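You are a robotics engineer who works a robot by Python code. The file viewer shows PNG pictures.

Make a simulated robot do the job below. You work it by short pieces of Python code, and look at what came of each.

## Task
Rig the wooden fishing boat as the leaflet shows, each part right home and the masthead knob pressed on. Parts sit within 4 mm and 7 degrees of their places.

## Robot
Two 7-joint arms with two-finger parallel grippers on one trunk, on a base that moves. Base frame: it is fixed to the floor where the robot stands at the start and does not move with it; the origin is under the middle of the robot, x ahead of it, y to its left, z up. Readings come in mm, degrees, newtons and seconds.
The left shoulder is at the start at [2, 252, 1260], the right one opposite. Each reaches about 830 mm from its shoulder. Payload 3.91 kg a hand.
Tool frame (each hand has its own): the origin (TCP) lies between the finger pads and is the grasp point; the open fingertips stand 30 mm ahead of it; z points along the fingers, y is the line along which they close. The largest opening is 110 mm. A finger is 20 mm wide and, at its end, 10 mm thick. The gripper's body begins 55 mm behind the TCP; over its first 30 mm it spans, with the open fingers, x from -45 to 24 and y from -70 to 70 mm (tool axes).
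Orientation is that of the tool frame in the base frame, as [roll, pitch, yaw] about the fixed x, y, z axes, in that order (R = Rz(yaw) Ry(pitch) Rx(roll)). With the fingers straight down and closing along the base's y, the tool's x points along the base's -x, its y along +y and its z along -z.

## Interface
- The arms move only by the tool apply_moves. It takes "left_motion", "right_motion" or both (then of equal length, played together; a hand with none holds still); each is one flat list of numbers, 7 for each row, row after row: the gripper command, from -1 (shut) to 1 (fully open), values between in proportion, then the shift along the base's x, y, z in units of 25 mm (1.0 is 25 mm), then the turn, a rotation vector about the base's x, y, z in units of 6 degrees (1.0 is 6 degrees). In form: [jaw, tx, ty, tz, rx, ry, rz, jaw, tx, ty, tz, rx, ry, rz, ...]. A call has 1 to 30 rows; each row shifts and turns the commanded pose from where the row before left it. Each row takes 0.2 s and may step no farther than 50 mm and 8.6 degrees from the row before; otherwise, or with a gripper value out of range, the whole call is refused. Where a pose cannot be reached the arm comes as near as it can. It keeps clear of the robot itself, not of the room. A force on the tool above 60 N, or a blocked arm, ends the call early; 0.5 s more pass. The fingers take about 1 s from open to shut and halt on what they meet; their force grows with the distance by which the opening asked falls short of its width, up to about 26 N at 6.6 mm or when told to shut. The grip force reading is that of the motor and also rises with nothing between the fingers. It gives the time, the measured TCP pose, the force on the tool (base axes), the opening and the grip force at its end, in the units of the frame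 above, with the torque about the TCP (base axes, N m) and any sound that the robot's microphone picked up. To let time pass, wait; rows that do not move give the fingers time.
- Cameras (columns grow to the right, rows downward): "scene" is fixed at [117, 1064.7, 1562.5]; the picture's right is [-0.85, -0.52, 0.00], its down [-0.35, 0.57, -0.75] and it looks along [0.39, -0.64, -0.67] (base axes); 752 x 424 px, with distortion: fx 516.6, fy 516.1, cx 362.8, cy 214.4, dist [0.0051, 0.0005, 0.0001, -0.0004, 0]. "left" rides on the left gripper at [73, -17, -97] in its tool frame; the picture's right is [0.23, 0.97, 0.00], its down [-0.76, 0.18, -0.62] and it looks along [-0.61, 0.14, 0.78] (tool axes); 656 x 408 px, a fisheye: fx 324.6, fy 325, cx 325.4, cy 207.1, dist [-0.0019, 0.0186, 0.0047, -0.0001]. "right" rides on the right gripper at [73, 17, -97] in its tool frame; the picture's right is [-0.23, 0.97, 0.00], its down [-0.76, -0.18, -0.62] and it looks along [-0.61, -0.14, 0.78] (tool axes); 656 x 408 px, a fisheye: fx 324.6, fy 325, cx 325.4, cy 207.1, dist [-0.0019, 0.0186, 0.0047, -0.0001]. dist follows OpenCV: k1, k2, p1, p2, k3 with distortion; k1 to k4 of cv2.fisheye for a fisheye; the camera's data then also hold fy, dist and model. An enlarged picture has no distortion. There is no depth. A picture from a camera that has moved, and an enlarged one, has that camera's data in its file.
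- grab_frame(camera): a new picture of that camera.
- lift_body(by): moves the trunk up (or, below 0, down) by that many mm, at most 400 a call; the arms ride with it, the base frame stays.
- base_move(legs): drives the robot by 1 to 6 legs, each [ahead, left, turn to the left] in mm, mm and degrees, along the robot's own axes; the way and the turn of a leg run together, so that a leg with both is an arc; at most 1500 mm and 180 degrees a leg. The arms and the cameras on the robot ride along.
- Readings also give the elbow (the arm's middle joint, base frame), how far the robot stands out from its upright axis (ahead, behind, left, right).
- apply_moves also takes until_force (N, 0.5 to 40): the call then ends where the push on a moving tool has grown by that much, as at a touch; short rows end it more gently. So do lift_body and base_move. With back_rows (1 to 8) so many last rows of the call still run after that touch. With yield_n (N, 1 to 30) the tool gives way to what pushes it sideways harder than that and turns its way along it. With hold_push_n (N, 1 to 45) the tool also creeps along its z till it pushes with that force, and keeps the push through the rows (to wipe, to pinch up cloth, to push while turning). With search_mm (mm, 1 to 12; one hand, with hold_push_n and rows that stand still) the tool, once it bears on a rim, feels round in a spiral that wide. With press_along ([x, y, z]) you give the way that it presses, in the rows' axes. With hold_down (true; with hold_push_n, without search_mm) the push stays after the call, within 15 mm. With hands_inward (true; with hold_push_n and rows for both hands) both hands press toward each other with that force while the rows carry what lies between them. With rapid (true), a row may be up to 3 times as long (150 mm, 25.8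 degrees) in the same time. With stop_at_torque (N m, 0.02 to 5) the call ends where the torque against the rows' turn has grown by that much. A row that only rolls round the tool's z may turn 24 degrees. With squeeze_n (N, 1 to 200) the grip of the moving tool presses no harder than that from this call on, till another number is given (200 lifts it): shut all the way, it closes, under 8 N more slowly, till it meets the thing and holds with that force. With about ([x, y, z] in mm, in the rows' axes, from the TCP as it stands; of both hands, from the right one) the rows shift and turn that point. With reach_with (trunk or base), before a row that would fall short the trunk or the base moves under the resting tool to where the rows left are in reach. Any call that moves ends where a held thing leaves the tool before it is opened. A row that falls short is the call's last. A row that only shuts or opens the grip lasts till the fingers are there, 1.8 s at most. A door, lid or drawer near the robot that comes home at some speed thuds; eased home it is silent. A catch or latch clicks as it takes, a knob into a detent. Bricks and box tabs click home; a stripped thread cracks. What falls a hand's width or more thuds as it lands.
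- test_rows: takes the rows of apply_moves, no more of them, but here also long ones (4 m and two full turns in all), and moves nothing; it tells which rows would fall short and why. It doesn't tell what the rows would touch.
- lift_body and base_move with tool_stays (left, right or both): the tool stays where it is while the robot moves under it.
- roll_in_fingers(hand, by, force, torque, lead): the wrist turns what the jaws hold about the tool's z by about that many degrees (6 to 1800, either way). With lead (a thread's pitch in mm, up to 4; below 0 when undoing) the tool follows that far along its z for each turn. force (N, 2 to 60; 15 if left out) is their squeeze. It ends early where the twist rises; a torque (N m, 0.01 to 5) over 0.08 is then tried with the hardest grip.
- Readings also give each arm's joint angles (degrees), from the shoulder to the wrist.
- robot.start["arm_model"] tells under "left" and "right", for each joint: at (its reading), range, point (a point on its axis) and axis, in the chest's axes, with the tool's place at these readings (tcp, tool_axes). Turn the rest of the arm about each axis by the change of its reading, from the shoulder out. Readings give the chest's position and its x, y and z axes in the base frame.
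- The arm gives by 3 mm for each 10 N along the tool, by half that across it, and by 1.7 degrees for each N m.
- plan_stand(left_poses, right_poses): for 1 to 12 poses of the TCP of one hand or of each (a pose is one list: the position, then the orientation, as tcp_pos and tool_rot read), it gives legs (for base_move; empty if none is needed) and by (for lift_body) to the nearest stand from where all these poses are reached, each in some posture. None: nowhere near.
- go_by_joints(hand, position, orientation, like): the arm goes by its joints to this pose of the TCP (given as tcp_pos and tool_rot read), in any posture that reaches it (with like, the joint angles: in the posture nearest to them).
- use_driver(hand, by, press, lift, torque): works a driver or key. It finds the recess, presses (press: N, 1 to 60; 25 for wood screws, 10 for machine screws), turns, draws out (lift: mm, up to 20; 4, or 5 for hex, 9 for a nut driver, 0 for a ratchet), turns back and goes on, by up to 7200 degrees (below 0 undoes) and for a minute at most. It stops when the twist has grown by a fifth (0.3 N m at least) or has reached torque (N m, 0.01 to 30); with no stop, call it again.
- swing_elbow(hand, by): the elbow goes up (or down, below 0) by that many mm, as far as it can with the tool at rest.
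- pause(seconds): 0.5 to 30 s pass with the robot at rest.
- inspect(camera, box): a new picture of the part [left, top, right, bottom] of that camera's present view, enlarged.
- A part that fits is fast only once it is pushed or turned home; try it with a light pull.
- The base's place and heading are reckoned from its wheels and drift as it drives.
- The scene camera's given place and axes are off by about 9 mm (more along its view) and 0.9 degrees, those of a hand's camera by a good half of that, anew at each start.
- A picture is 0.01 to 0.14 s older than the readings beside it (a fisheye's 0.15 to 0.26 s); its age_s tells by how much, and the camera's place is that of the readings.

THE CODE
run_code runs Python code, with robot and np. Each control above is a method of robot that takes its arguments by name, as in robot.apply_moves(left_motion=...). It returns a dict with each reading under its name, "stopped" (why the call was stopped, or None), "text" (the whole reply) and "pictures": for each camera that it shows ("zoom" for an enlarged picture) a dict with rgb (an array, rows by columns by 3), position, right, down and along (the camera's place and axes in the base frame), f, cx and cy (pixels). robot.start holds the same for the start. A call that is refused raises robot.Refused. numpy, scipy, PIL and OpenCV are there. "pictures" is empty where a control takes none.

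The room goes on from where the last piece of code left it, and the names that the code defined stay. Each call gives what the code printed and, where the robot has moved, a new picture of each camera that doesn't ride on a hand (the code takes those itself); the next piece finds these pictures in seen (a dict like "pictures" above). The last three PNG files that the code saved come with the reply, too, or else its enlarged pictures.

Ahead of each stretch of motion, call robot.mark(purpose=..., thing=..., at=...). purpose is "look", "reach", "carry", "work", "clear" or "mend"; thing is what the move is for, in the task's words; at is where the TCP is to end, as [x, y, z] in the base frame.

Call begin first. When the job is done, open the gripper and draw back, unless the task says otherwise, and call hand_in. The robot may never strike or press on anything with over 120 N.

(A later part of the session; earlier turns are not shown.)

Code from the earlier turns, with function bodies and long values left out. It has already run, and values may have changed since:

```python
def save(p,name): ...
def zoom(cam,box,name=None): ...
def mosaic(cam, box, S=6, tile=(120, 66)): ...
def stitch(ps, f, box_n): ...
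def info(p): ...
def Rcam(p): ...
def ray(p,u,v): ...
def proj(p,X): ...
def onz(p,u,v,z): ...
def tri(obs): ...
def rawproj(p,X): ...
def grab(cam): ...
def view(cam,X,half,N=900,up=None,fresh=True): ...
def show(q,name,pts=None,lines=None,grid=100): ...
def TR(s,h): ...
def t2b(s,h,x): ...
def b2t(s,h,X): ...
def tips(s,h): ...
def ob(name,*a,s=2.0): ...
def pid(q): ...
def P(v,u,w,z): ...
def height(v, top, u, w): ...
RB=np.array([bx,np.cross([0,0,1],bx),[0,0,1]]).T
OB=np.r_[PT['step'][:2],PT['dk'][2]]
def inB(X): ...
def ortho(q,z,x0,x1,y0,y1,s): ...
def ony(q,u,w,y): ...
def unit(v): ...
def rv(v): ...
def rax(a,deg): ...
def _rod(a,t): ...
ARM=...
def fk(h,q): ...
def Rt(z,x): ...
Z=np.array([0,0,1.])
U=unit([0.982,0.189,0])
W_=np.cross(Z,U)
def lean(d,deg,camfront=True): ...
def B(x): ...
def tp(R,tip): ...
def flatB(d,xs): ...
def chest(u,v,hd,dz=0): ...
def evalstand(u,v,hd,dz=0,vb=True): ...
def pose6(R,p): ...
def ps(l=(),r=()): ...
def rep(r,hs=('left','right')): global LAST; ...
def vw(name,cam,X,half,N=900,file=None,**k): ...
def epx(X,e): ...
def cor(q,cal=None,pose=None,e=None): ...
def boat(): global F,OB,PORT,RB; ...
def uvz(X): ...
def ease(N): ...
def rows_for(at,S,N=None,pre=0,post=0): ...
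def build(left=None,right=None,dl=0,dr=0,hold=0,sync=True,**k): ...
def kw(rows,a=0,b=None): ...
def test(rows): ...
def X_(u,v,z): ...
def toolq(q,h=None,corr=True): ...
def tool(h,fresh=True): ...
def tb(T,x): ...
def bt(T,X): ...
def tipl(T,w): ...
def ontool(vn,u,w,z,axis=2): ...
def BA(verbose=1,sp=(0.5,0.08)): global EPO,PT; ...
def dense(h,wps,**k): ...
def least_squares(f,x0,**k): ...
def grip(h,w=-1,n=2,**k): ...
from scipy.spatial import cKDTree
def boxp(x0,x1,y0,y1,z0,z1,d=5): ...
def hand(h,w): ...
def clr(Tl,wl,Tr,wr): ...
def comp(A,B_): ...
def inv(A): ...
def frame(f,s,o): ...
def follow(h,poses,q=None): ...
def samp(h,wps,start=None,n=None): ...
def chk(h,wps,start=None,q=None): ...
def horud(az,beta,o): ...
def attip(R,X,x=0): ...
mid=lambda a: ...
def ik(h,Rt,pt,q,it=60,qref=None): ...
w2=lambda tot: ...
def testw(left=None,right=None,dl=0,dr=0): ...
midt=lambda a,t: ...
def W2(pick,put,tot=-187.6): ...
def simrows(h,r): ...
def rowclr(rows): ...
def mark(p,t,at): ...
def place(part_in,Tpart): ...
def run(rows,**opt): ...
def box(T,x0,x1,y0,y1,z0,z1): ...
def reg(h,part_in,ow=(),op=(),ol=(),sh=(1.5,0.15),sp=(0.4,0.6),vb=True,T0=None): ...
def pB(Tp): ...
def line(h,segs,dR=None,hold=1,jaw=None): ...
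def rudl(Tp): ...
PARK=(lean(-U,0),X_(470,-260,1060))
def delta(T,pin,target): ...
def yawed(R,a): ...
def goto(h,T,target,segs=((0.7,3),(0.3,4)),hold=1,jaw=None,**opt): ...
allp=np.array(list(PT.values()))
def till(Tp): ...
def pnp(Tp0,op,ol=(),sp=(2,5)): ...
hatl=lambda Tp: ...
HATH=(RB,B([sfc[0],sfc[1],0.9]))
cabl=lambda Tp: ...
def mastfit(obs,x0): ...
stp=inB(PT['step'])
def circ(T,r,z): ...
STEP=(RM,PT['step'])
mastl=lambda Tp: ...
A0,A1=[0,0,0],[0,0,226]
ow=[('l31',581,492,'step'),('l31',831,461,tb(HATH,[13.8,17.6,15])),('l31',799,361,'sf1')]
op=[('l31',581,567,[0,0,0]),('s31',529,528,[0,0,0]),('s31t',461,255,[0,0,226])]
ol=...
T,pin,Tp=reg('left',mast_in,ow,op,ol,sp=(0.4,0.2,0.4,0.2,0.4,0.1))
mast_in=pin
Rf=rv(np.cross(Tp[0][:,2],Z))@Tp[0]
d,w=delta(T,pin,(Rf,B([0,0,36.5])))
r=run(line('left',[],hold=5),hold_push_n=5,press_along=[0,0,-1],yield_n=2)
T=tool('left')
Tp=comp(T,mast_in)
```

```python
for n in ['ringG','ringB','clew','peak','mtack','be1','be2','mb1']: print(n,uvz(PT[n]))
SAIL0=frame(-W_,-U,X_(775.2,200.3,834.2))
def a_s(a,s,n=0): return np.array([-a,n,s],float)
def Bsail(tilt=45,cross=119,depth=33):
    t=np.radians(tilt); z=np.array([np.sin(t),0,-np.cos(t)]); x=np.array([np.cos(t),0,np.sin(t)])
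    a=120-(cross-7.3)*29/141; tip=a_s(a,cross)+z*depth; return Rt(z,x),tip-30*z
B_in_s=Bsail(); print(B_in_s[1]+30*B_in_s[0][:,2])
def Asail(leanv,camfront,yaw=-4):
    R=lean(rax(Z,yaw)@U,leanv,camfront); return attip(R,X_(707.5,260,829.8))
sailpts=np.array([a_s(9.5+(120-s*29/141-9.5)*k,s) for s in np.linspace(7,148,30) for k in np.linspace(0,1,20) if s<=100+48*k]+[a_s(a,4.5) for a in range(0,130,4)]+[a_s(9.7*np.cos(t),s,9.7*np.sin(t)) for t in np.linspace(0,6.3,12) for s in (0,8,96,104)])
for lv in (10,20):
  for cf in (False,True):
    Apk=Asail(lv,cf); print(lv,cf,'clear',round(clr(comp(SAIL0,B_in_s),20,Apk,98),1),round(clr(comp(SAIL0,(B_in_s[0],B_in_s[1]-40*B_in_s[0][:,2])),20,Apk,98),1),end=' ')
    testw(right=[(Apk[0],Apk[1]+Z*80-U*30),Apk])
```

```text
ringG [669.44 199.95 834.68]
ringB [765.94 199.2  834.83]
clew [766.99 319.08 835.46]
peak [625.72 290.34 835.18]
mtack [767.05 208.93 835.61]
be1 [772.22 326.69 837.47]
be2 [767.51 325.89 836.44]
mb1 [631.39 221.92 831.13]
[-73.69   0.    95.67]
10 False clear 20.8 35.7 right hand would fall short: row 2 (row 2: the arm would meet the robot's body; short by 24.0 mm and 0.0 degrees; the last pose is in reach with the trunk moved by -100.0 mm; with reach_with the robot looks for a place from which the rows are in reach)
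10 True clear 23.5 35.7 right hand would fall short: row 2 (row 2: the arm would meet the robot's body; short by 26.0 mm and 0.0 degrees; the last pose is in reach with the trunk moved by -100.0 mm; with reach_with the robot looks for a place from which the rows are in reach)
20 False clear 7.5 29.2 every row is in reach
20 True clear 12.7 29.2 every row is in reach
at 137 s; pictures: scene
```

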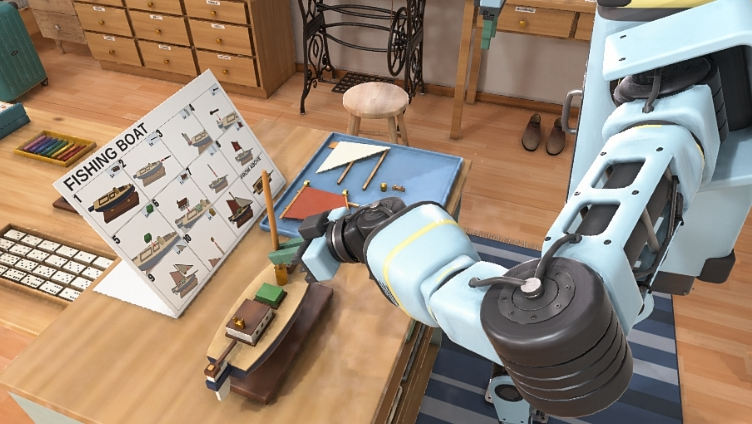

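```python
for lv in (17,20):
  for cf in (False,True):
    Apk=Asail(lv,cf); o=[]
    for tilt,cross,depth in [(45,119,33),(45,119,27),(50,119,27),(55,121,27),(40,119,27),(35,117,27)]:
        Bs=Bsail(tilt,cross,depth); Pl=tb(comp(SAIL0,Bs),hand('left',16)); Pr=tb(Apk,hand('right',98)); d,i=cKDTree(Pl).query(Pr); k=d.argmin()
        o.append((round(d[k],1),hand('left',16)[i[k]].round().tolist(),hand('right',98)[k].round().tolist()))
    print(lv,cf); [print('   ',x) for x in o]
Apk=Asail(17,False); testw(right=[(Apk[0],Apk[1]+Z*80-U*30),Apk])
Apk=Asail(17,True); testw(right=[(lean(-W_,0),X_(560,0,1000)),(Apk[0],Apk[1]+Z*80-U*30),Apk])
```

```text
17 False
    (np.float64(10.4), [24.0, -70.0, -55.0], [80.0, 45.0, -82.0])
    (np.float64(12.0), [24.0, -70.0, -55.0], [90.0, 45.0, -82.0])
    (np.float64(16.7), [24.0, -70.0, -55.0], [80.0, 45.0, -82.0])
    (np.float64(20.4), [24.0, -70.0, -55.0], [80.0, 45.0, -82.0])
    (np.float64(8.2), [24.0, -70.0, -55.0], [90.0, 45.0, -82.0])
    (np.float64(7.8), [24.0, -70.0, -65.0], [100.0, 45.0, -82.0])
17 True
    (np.float64(15.9), [-19.0, -70.0, -55.0], [-45.0, -70.0, -65.0])
    (np.float64(19.5), [-2.0, -70.0, -55.0], [-60.0, -68.0, -85.0])
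    (np.float64(19.9), [7.0, -70.0, -55.0], [-60.0, -68.0, -85.0])
    (np.float64(20.1), [7.0, -70.0, -55.0], [-60.0, -68.0, -85.0])
    (np.float64(20.0), [-2.0, -70.0, -55.0], [-60.0, -68.0, -85.0])
    (np.float64(19.1), [-12.0, -25.0, 10.0], [-12.0, -49.0, -10.0])
20 False
    (np.float64(7.5), [24.0, -70.0, -55.0], [80.0, 45.0, -82.0])
    (np.float64(9.3), [24.0, -70.0, -55.0], [80.0, 45.0, -82.0])
    (np.float64(14.3), [24.0, -70.0, -55.0], [80.0, 45.0, -82.0])
    (np.float64(18.6), [24.0, -70.0, -55.0], [80.0, 45.0, -82.0])
    (np.float64(5.0), [24.0, -70.0, -55.0], [80.0, 45.0, -82.0])
    (np.float64(3.7), [24.0, -70.0, -65.0], [90.0, 45.0, -82.0])
20 True
    (np.float64(12.7), [-10.0, -70.0, -55.0], [-45.0, -70.0, -65.0])
    (np.float64(14.1), [-2.0, -70.0, -55.0], [-60.0, -68.0, -85.0])
    (np.float64(13.8), [7.0, -70.0, -55.0], [-60.0, -68.0, -85.0])
    (np.float64(14.5), [7.0, -70.0, -55.0], [-60.0, -68.0, -85.0])
    (np.float64(13.8), [-2.0, -70.0, -55.0], [-60.0, -68.0, -85.0])
    (np.float64(14.1), [-10.0, -70.0, -55.0], [-60.0, -68.0, -85.0])
every row is in reach
every row is in reach
at 137 s; pictures: scene
```

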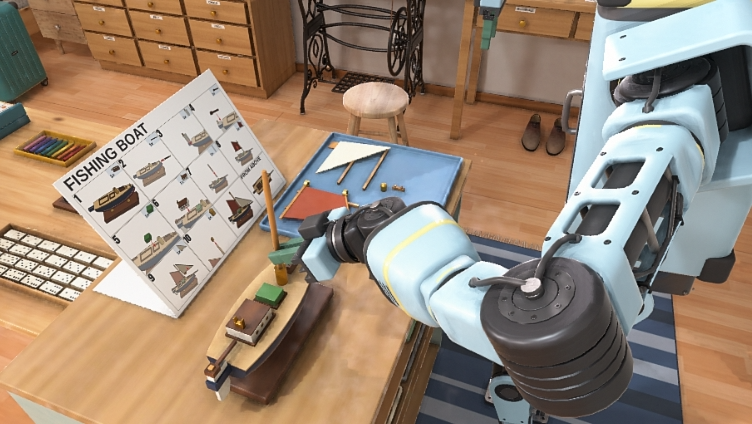

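```python
SAIL0=frame(-W_,-U,X_(774.5,199.3,834.7))
def Asail(leanv,camfront,yaw=-4):
    R=lean(rax(Z,yaw)@U,leanv,camfront); return attip(R,X_(707.5,258.6,829.6))
Apk=Asail(17,False); B_in_s=Bsail(52,120,28); s_in_A=comp(inv(Apk),SAIL0)
def hosail(tilt,az,o):
    s=rax(Z,az)@(-U*np.cos(np.radians(tilt))+Z*np.sin(np.radians(tilt))); Fr=frame(rax(Z,az)@-W_,s,[0,0,0]); return Fr[0],X_(*o)-Fr[0]@a_s(60,65)
def sailat(psi,z,xy=(0,0)): return rax(Z,psi)@RB,B([xy[0],xy[1],z])
TL=tool('left'); Lw=(TL[0],TL[1]-U*55+Z*18)
print(uvz(sailat(70,0)[0][:,0]))
HS=hosail(22,0,(600,185,1010)); Ah=comp(HS,inv(s_in_A)); Bh=comp(HS,B_in_s); Bpre=(Bh[0],Bh[1]-Bh[0][:,2]*45)
top=comp(sailat(70,240),B_in_s); 
wr=[(Apk[0],Apk[1]+Z*80-U*30),Apk,(Apk[0],Apk[1]+Z*50),Ah,Ah,Ah,(Ah[0],Ah[1]-Ah[0][:,2]*50),PARK]
wl=[Lw,Lw,Lw,Lw,Bpre,Bh,Bh,Bh,(Bh[0],Bh[1]+Z*60),top,comp(sailat(70,110),B_in_s),comp(sailat(35,85),B_in_s),comp(sailat(0,60),B_in_s),comp(sailat(0,34),B_in_s)]
testw(left=wl,right=wr)
print(uvz(Ah[1]),uvz(Bh[1]),uvz(top[1]),clr(Bh,16,Ah,98),clr(Lw,24,Apk,110))
q=chk('left',wl[:6]); q=chk('left',wl[8:10],Bh,q); q=chk('left',wl[10:],top,q)
```

```text
[ 0.93 -0.37  0.  ]
left hand would fall short: row 10, 11 (row 10: joint 4 at its end (1 is at the shoulder); short by 294.0 mm and 68.0 degrees; another posture of the arm reaches the last pose; with reach_with the robot looks for a place from which the rows are in reach)
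[ 598.87  184.91 1035.9 ] [ 547.86  223.4  1031.06] [ 549.48  582.07 1279.67] 17.467440682845513 163.18828700591004
left max err 0.0 min margin 5 end [ 19.  36. -38. 129.  38. -33. 108.] elbow [251. 604. 992.]
left max err 25.4 min margin 0 end [  47.   41.   26.  125.   69. -115.  172.] elbow [ 351.  647. 1094.]
left max err 25.3 min margin 0 end [  66.   54.  -38.   47.  111. -108.   83.] elbow [ 362.  680. 1174.]
at 137 s; pictures: scene
```

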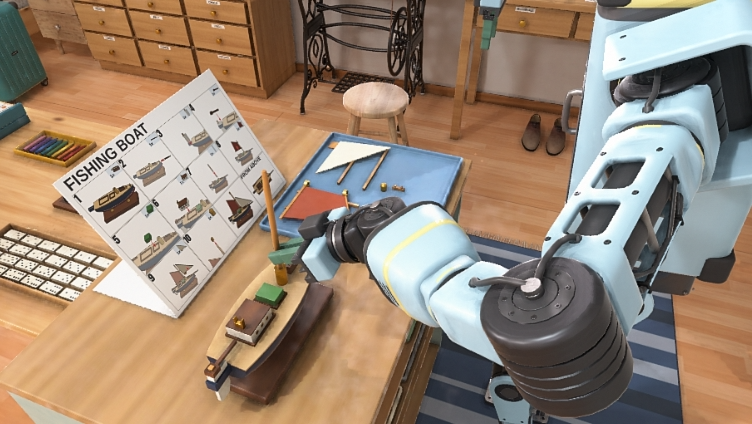

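```python
for h in ARM: print(h, ARM[h]['rng'].tolist())
from PIL import Image
r=robot.grab_frame(camera='scene'); Image.fromarray(r['pictures']['scene']['rgb']).resize((1504,848),Image.LANCZOS).save('a.png')
```

```text
left [[-66.0, 170.0], [-23.0, 147.0], [-147.0, 147.0], [2.0, 144.0], [-164.0, 164.0], [-115.0, 115.0], [-172.0, 172.0]]
right [[-66.0, 170.0], [-23.0, 147.0], [-147.0, 147.0], [2.0, 144.0], [-164.0, 164.0], [-115.0, 115.0], [-172.0, 172.0]]
at 137 s; pictures: a.png
```

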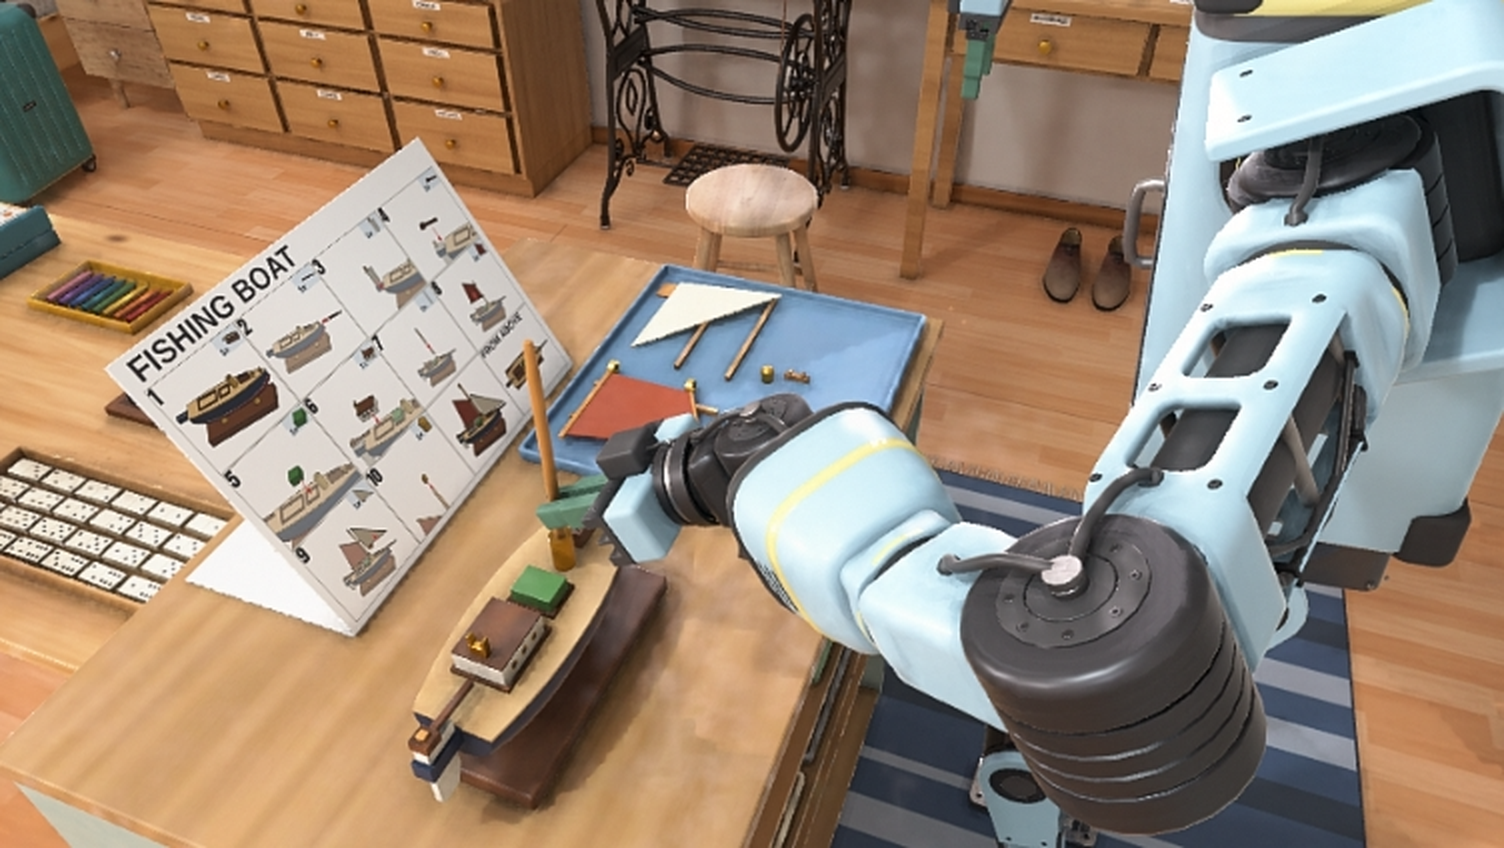

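```python
print('Lw',uvz(Lw[1]),'Bpre',uvz(Bpre[1]),'Bh',uvz(Bh[1]),'Ah',uvz(Ah[1]))
print('Bh axes',np.round([uvz(Bh[0][:,i]) for i in range(3)],2).tolist())
print('Ah axes',np.round([uvz(Ah[0][:,i]) for i in range(3)],2).tolist())
for psi in (0,15,30,45):
    Tt=comp(sailat(psi,240),B_in_s); Tm=comp(sailat(psi,85),B_in_s); T0_=comp(sailat(0,60),B_in_s); Te=comp(sailat(0,34),B_in_s)
    print('--- psi',psi,uvz(Tt[1]))
    testw(left=[Lw,Bpre,Bh,(Bh[0],Bh[1]+Z*100),Tt,Tm,T0_,Te])
```

```text
Lw [ 566.14  544.6  1013.19] Bpre [ 522.18  258.86 1041.44] Bh [ 547.86  223.4  1031.06] Ah [ 598.87  184.91 1035.9 ]
Bh axes [[-0.73, -0.62, 0.3], [-0.37, -0.0, -0.93], [0.57, -0.79, -0.23]]
Ah axes [[-0.99, 0.07, 0.09], [0.06, 1.0, -0.03], [-0.09, -0.02, -1.0]]
--- psi 0 [ 644.01  643.76 1279.67]
every row is in reach
--- psi 15 [ 618.45  641.24 1279.67]
every row is in reach
--- psi 30 [ 594.41  632.19 1279.67]
every row is in reach
--- psi 45 [ 573.53  617.23 1279.67]
every row is in reach
at 137 s; pictures: scene
```

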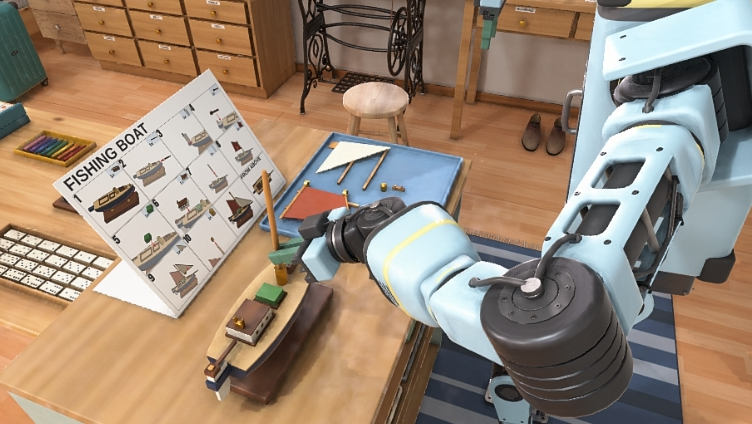

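```python
T=tool('left')
mark('clear','mast',Lw[1])
rows=build(left=[(T[0],T[1],24),(Lw[0],Lw[1],24)],hold=2)
rows['left']=np.vstack([[24/55-1,0,0,0,0,0,0],[24/55-1,0,0,0,0,0,0],line('left',[((Lw[1]-T[1])*0.15,1),((Lw[1]-T[1])*0.7,2),((Lw[1]-T[1])*0.15,1)],hold=2,jaw=24)['left']])
print(np.round(rows['left'],2))
run(rows)
top=B([0,0,226.9])
I3=(np.eye(3),np.zeros(3))
ml=circ((RB,OB),3.3,226.9)+[[B([0,0,34]),top]]
vw('m_l','left',B([0,0,135]),125,900,'a.png',lines=ml)
vw('m_s','scene',B([0,0,135]),125,900,'b.png',lines=ml)
```

```text
[[-0.56  0.    0.    0.    0.    0.    0.  ]
 [-0.56  0.    0.    0.    0.    0.    0.  ]
 [-0.56 -0.32 -0.06  0.11  0.    0.    0.  ]
 [-0.56 -0.76 -0.15  0.25  0.    0.    0.  ]
 [-0.56 -0.76 -0.15  0.25  0.    0.    0.  ]
 [-0.56 -0.32 -0.06  0.11  0.    0.    0.  ]
 [-0.56  0.    0.    0.    0.    0.    0.  ]
 [-0.56  0.    0.    0.    0.    0.    0.  ]]
t 140.0 stopped None
  left [ 454.1  641.5 1012.9] [ 179.9   59.8 -168.9] F [-0.4  0.2  0.5] w 24.4 g 0.0 q [ 65.  87. -92. 134.  -4. -48.  94.]
   ["left joints allow a turn about the tool's z of: [260.0, -80.0]", 'stops so far: 1']
at 140 s; pictures: scene, a.png, b.png
```

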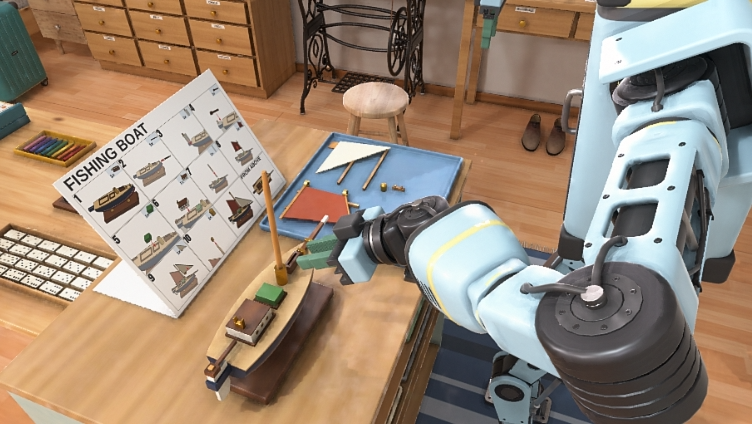

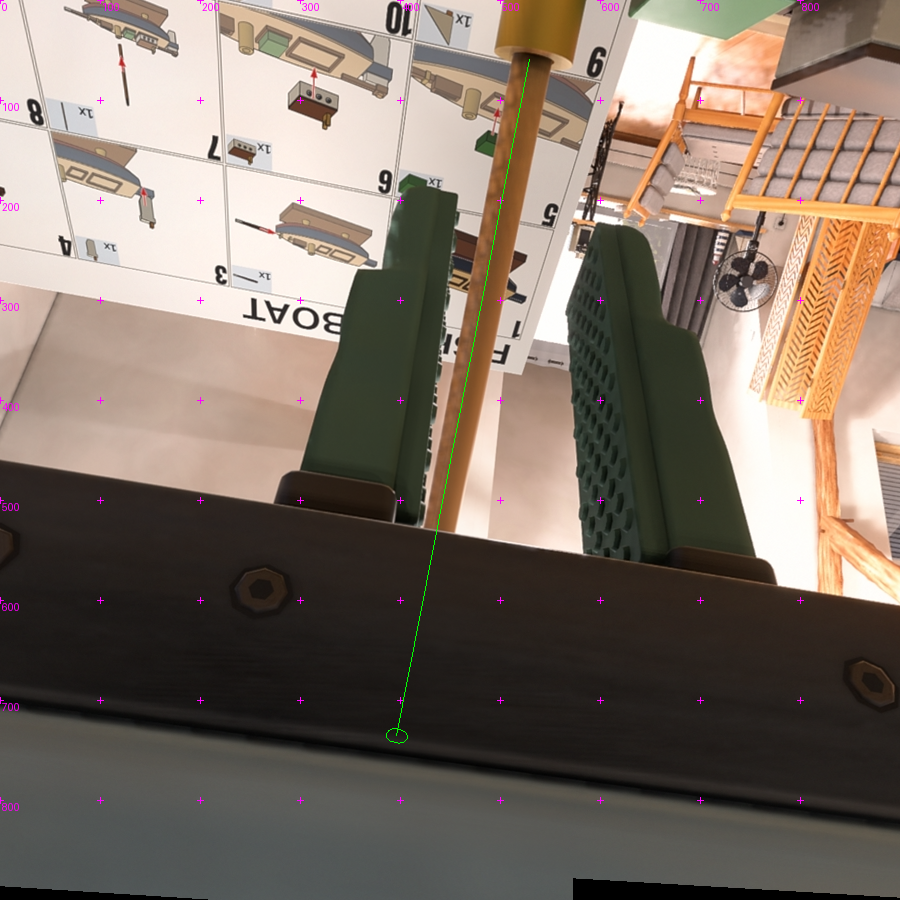

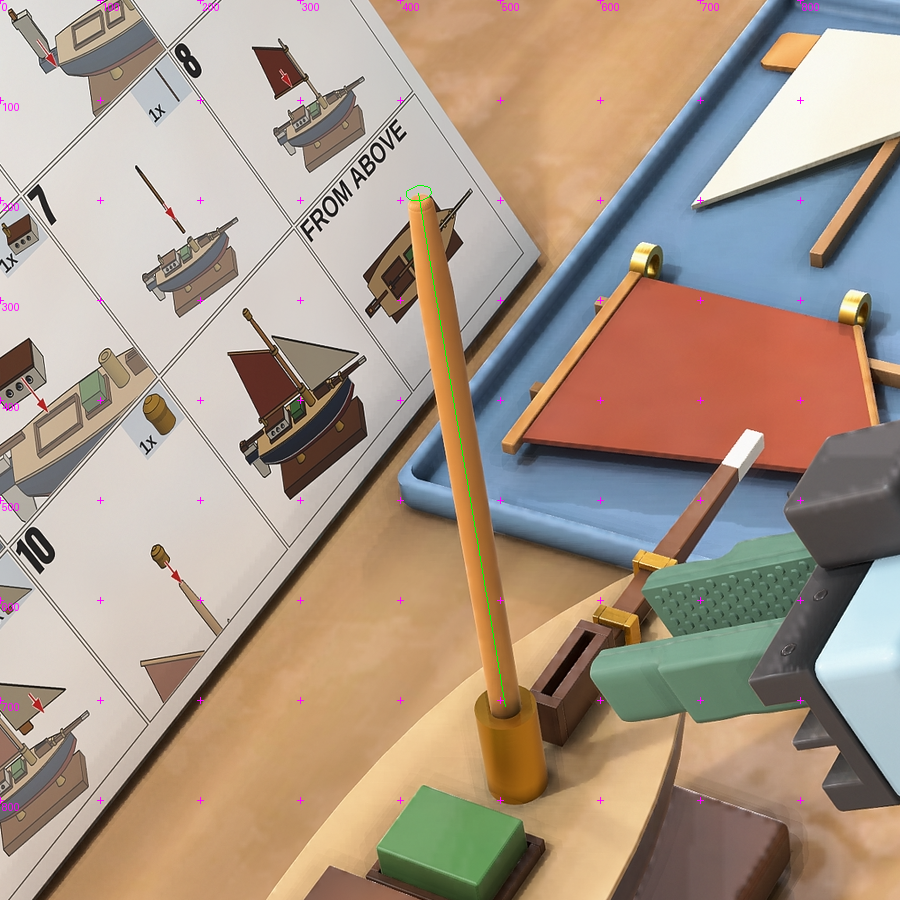

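```python
vw('mt_s','scene',B([0,0,215]),25,900,'b.png',lines=ml)
Apre=(Apk[0],Apk[1]-Apk[0][:,2]*35)
T=tool('right')
mid=(Apk[0],Apk[1]-Apk[0][:,2]*90)
rows=build(right=[(mid[0],mid[1],110),(Apre[0],Apre[1],110)],hold=2)
test(rows); S=rowclr(rows)
print([np.round(uvz(s[1])).tolist() for s in S['right']])
```

```text
21 rows: every row is in reach
hand clearance [655, 624, 590, 557, 523, 490, 457, 423, 390, 357, 325, 293, 260, 229, 199, 180, 165, 162, 162, 162, 162]
[[473.0, -249.0, 1060.0], [485.0, -218.0, 1053.0], [498.0, -185.0, 1045.0], [511.0, -152.0, 1038.0], [524.0, -119.0, 1030.0], [537.0, -86.0, 1023.0], [550.0, -53.0, 1015.0], [563.0, -20.0, 1008.0], [576.0, 13.0, 1000.0], [588.0, 46.0, 993.0], [601.0, 79.0, 985.0], [614.0, 113.0, 978.0], [627.0, 146.0, 970.0], [640.0, 179.0, 963.0], [653.0, 212.0, 955.0], [666.0, 237.0, 942.0], [678.0, 258.0, 924.0], [686.0, 260.0, 900.0], [689.0, 260.0, 892.0], [689.0, 260.0, 892.0], [689.0, 260.0, 892.0]]
at 140 s; pictures: scene, b.png
```

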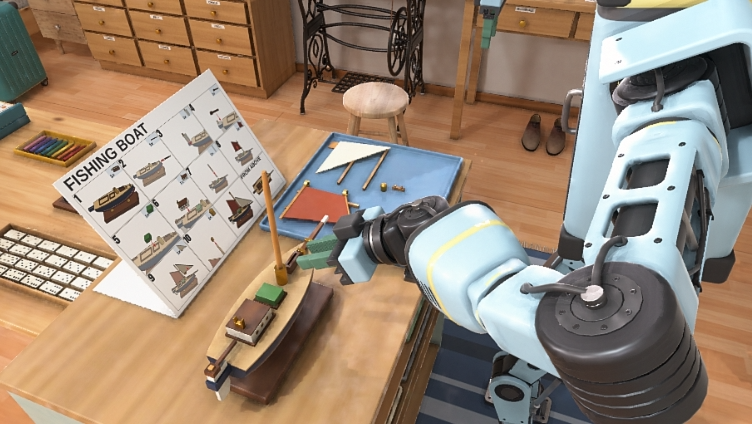

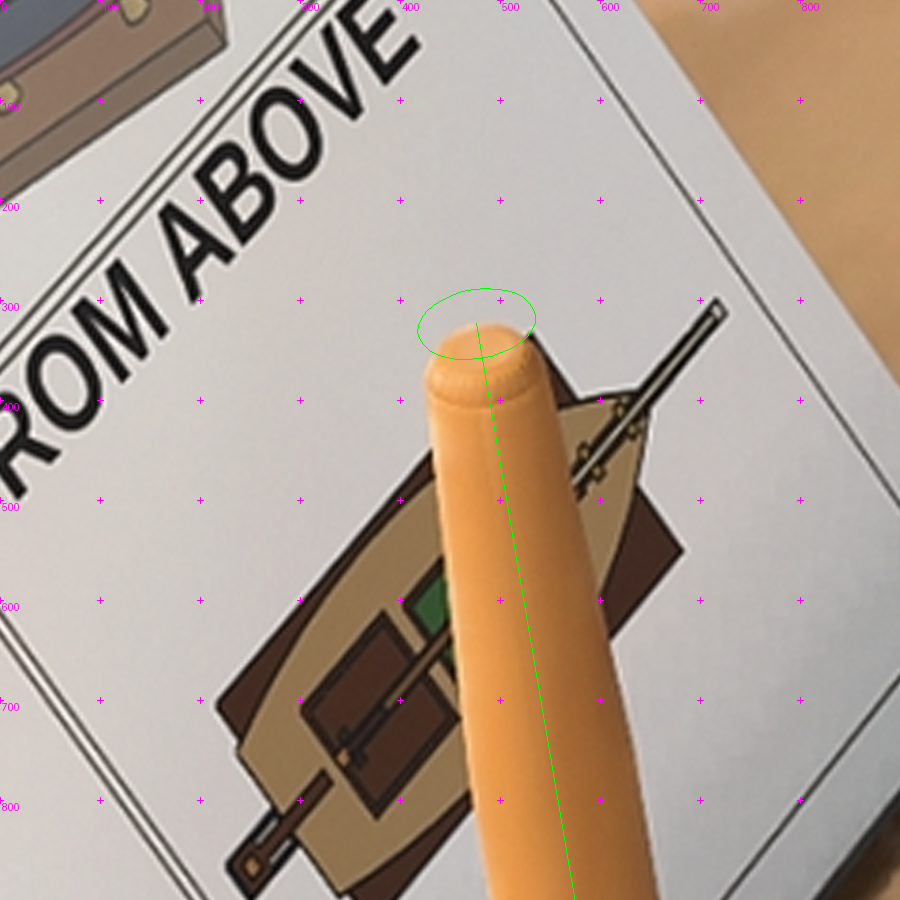

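```python
ob('mtop','mt_s',482,349)
mark('reach','mainsail',Apk[1])
run(rows)
def saill(Ts):
    L=[tb(Ts,[a_s(9.5,7.3),a_s(120,7.3),a_s(91,148.5),a_s(9.5,101),a_s(9.5,7.3)]),tb(Ts,[a_s(9.5,3.5),a_s(128,3.5)])]
    for z in (0,8.3,96.6,104.9): L+=circ(Ts,9.75,z)
    return L
T=tool('right')
vw('s_r','right',tb(SAIL0,a_s(58,70)),95,1000,'a.png',lines=saill(SAIL0)+tipl(Apk,110)+tipl(T,110))
vw('s_s','scene',tb(SAIL0,a_s(58,70))+Z*15,95,1000,'b.png',lines=saill(SAIL0)+tipl(T,110))
```

```text
t 145.0 stopped None
  right [627.3 383.1 890.5] [ 179.8   17.1 -173. ] F [ 1.5  0.5 -0.3] w 108.8 g 0.1 q [ 73. -12. -88.  48.  52. -73.  68.]
   ["right joints allow a turn about the tool's z of: [110.0, -240.0]", 'stops so far: 1']
at 145 s; pictures: scene, a.png, b.png
```

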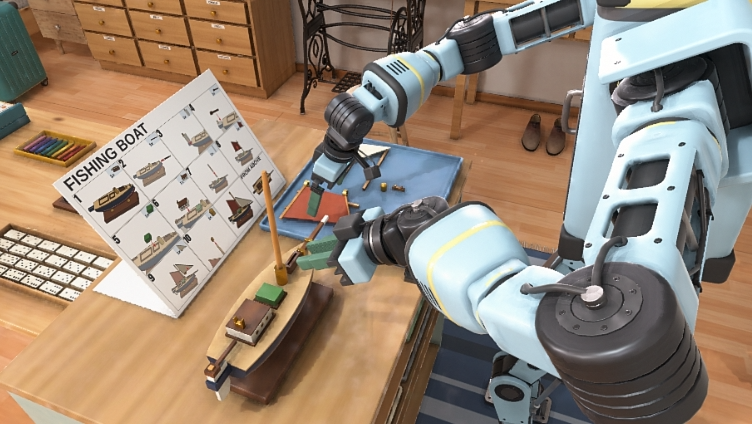

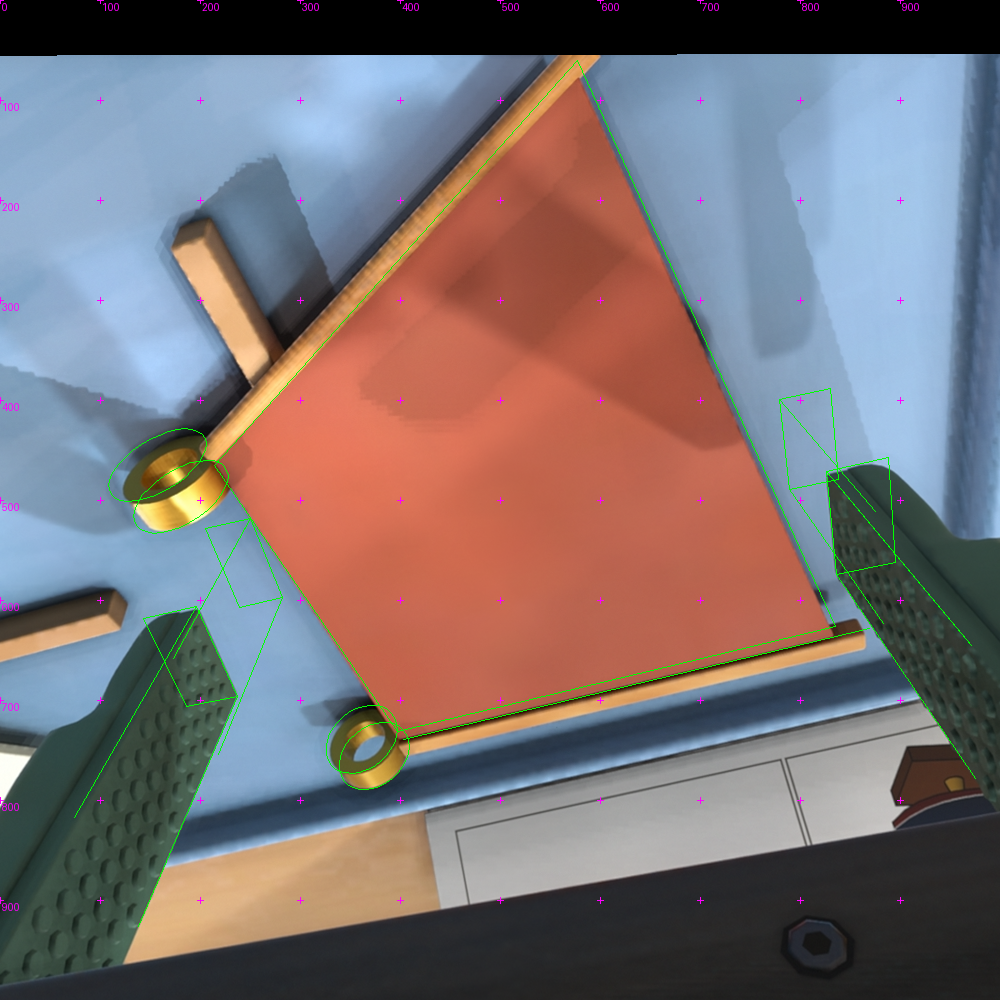

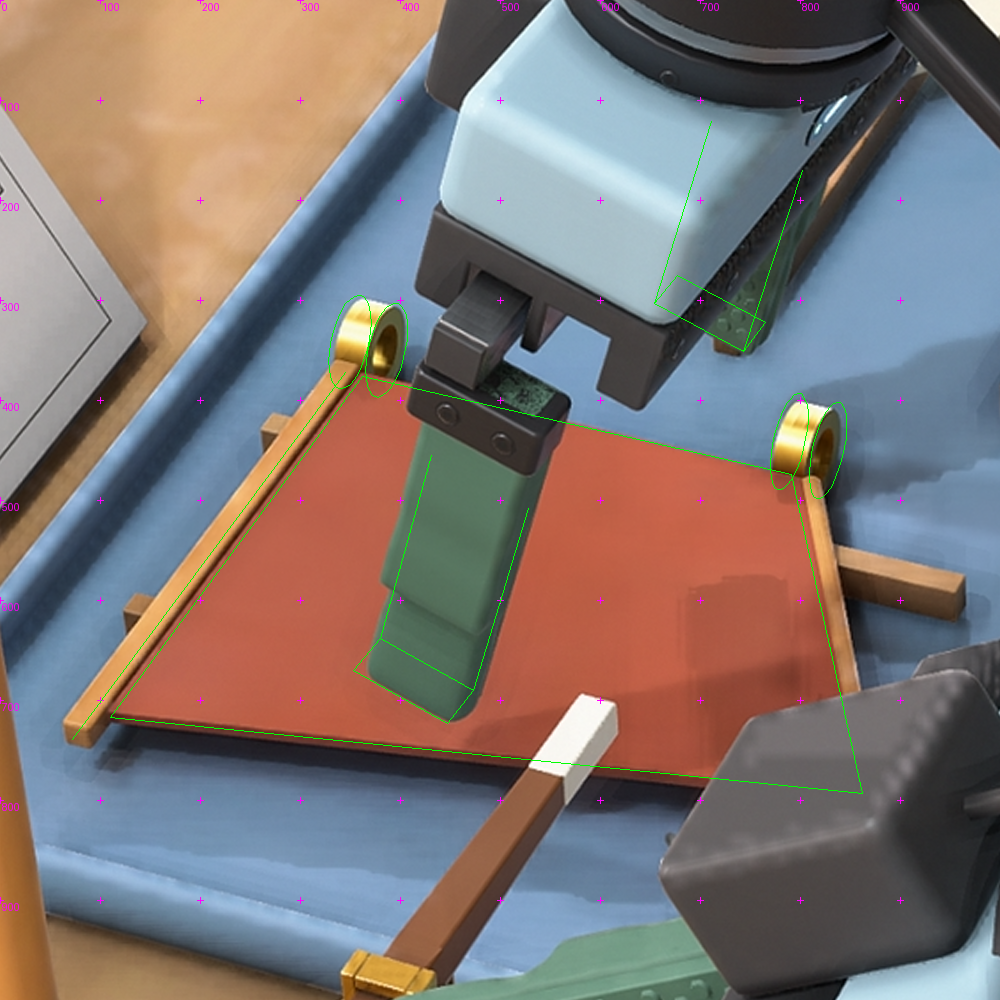

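```python
vw('rG_r','right',tb(SAIL0,a_s(3,101)),20,900,'a.png',lines=saill(SAIL0))
vw('rB_r','right',tb(SAIL0,a_s(3,4)),20,900,'b.png',lines=saill(SAIL0))
vw('cl_r','right',tb(SAIL0,a_s(120,6)),20,900,'c.png',lines=saill(SAIL0))
```

```text
at 145 s; pictures: a.png, b.png, c.png
```

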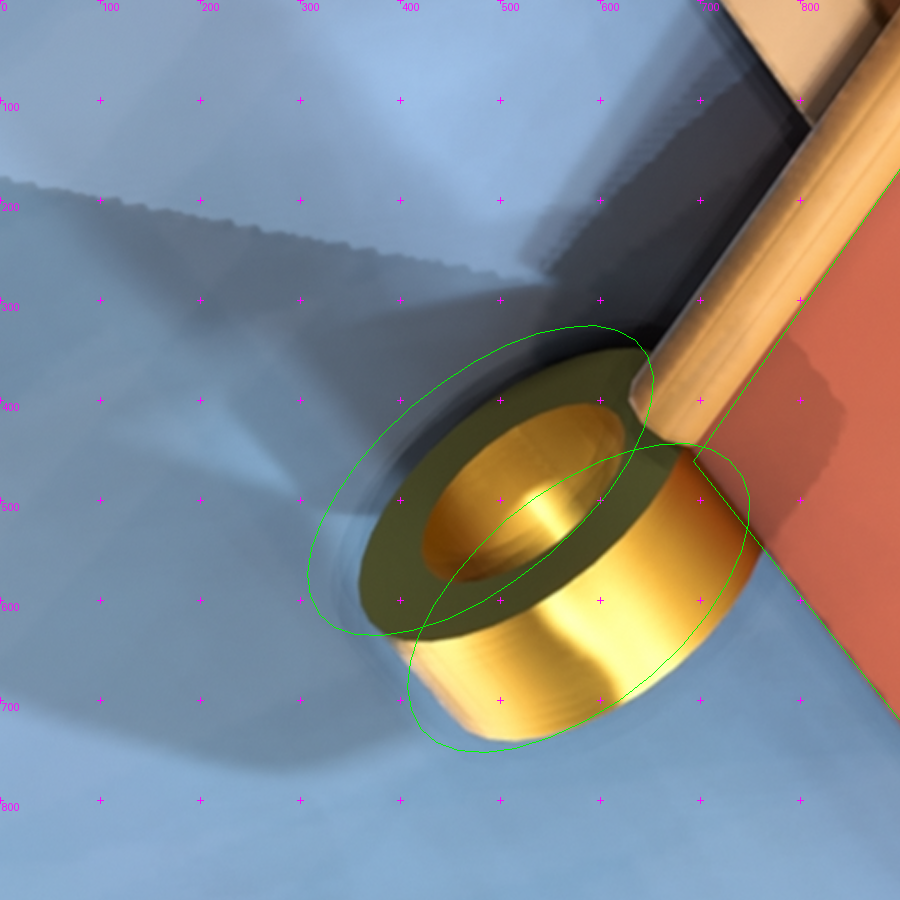

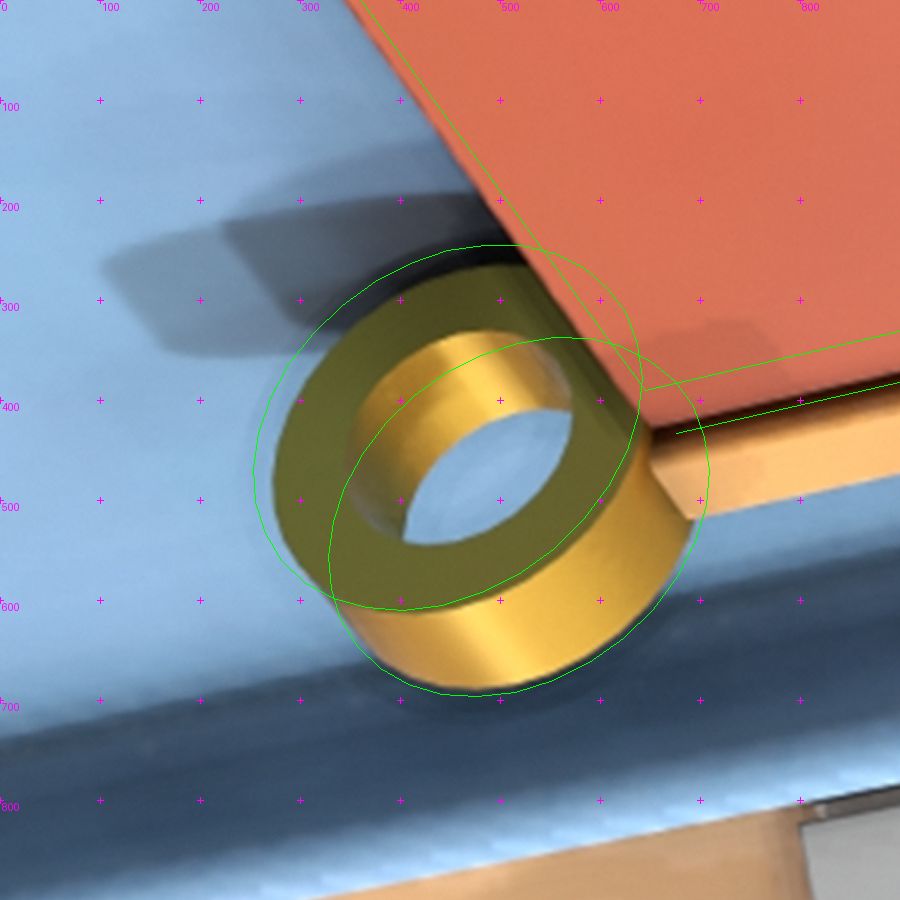

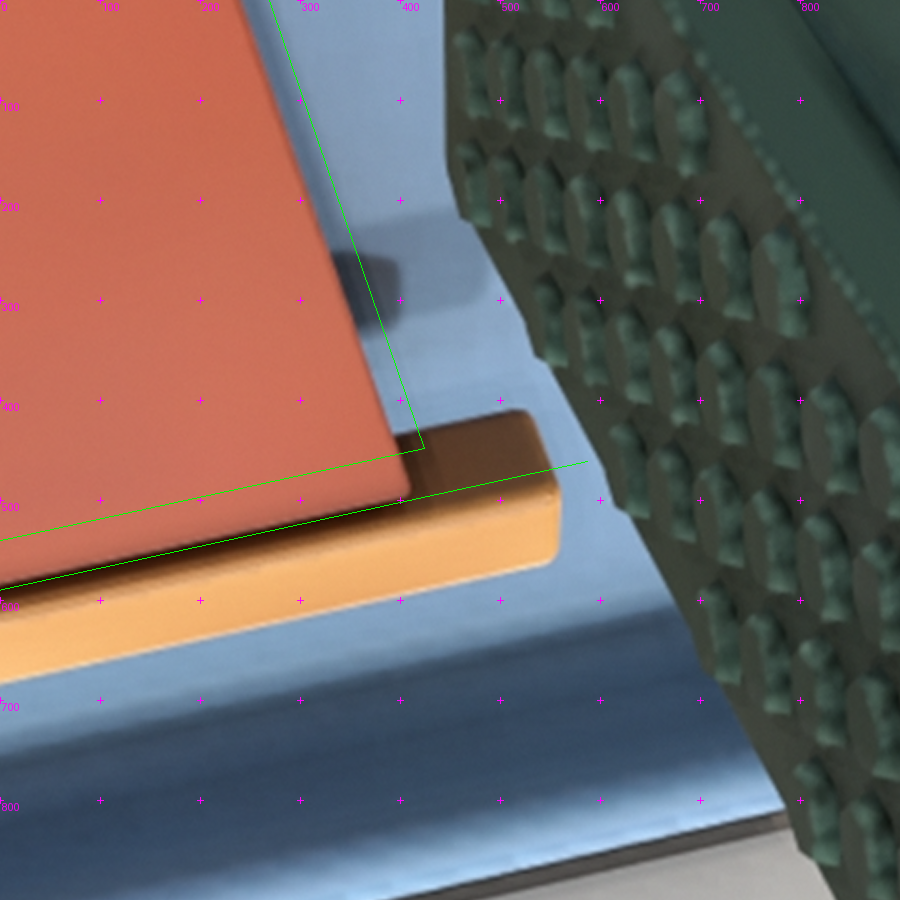

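```python
vw('rG_s','scene',tb(SAIL0,a_s(3,101)),22,900,'a.png')
vw('rB_s','scene',tb(SAIL0,a_s(3,4)),22,900,'b.png')
vw('cl_s','scene',tb(SAIL0,a_s(120,6)),22,900,'c.png')
```

```text
at 145 s; pictures: a.png, b.png, c.png
```

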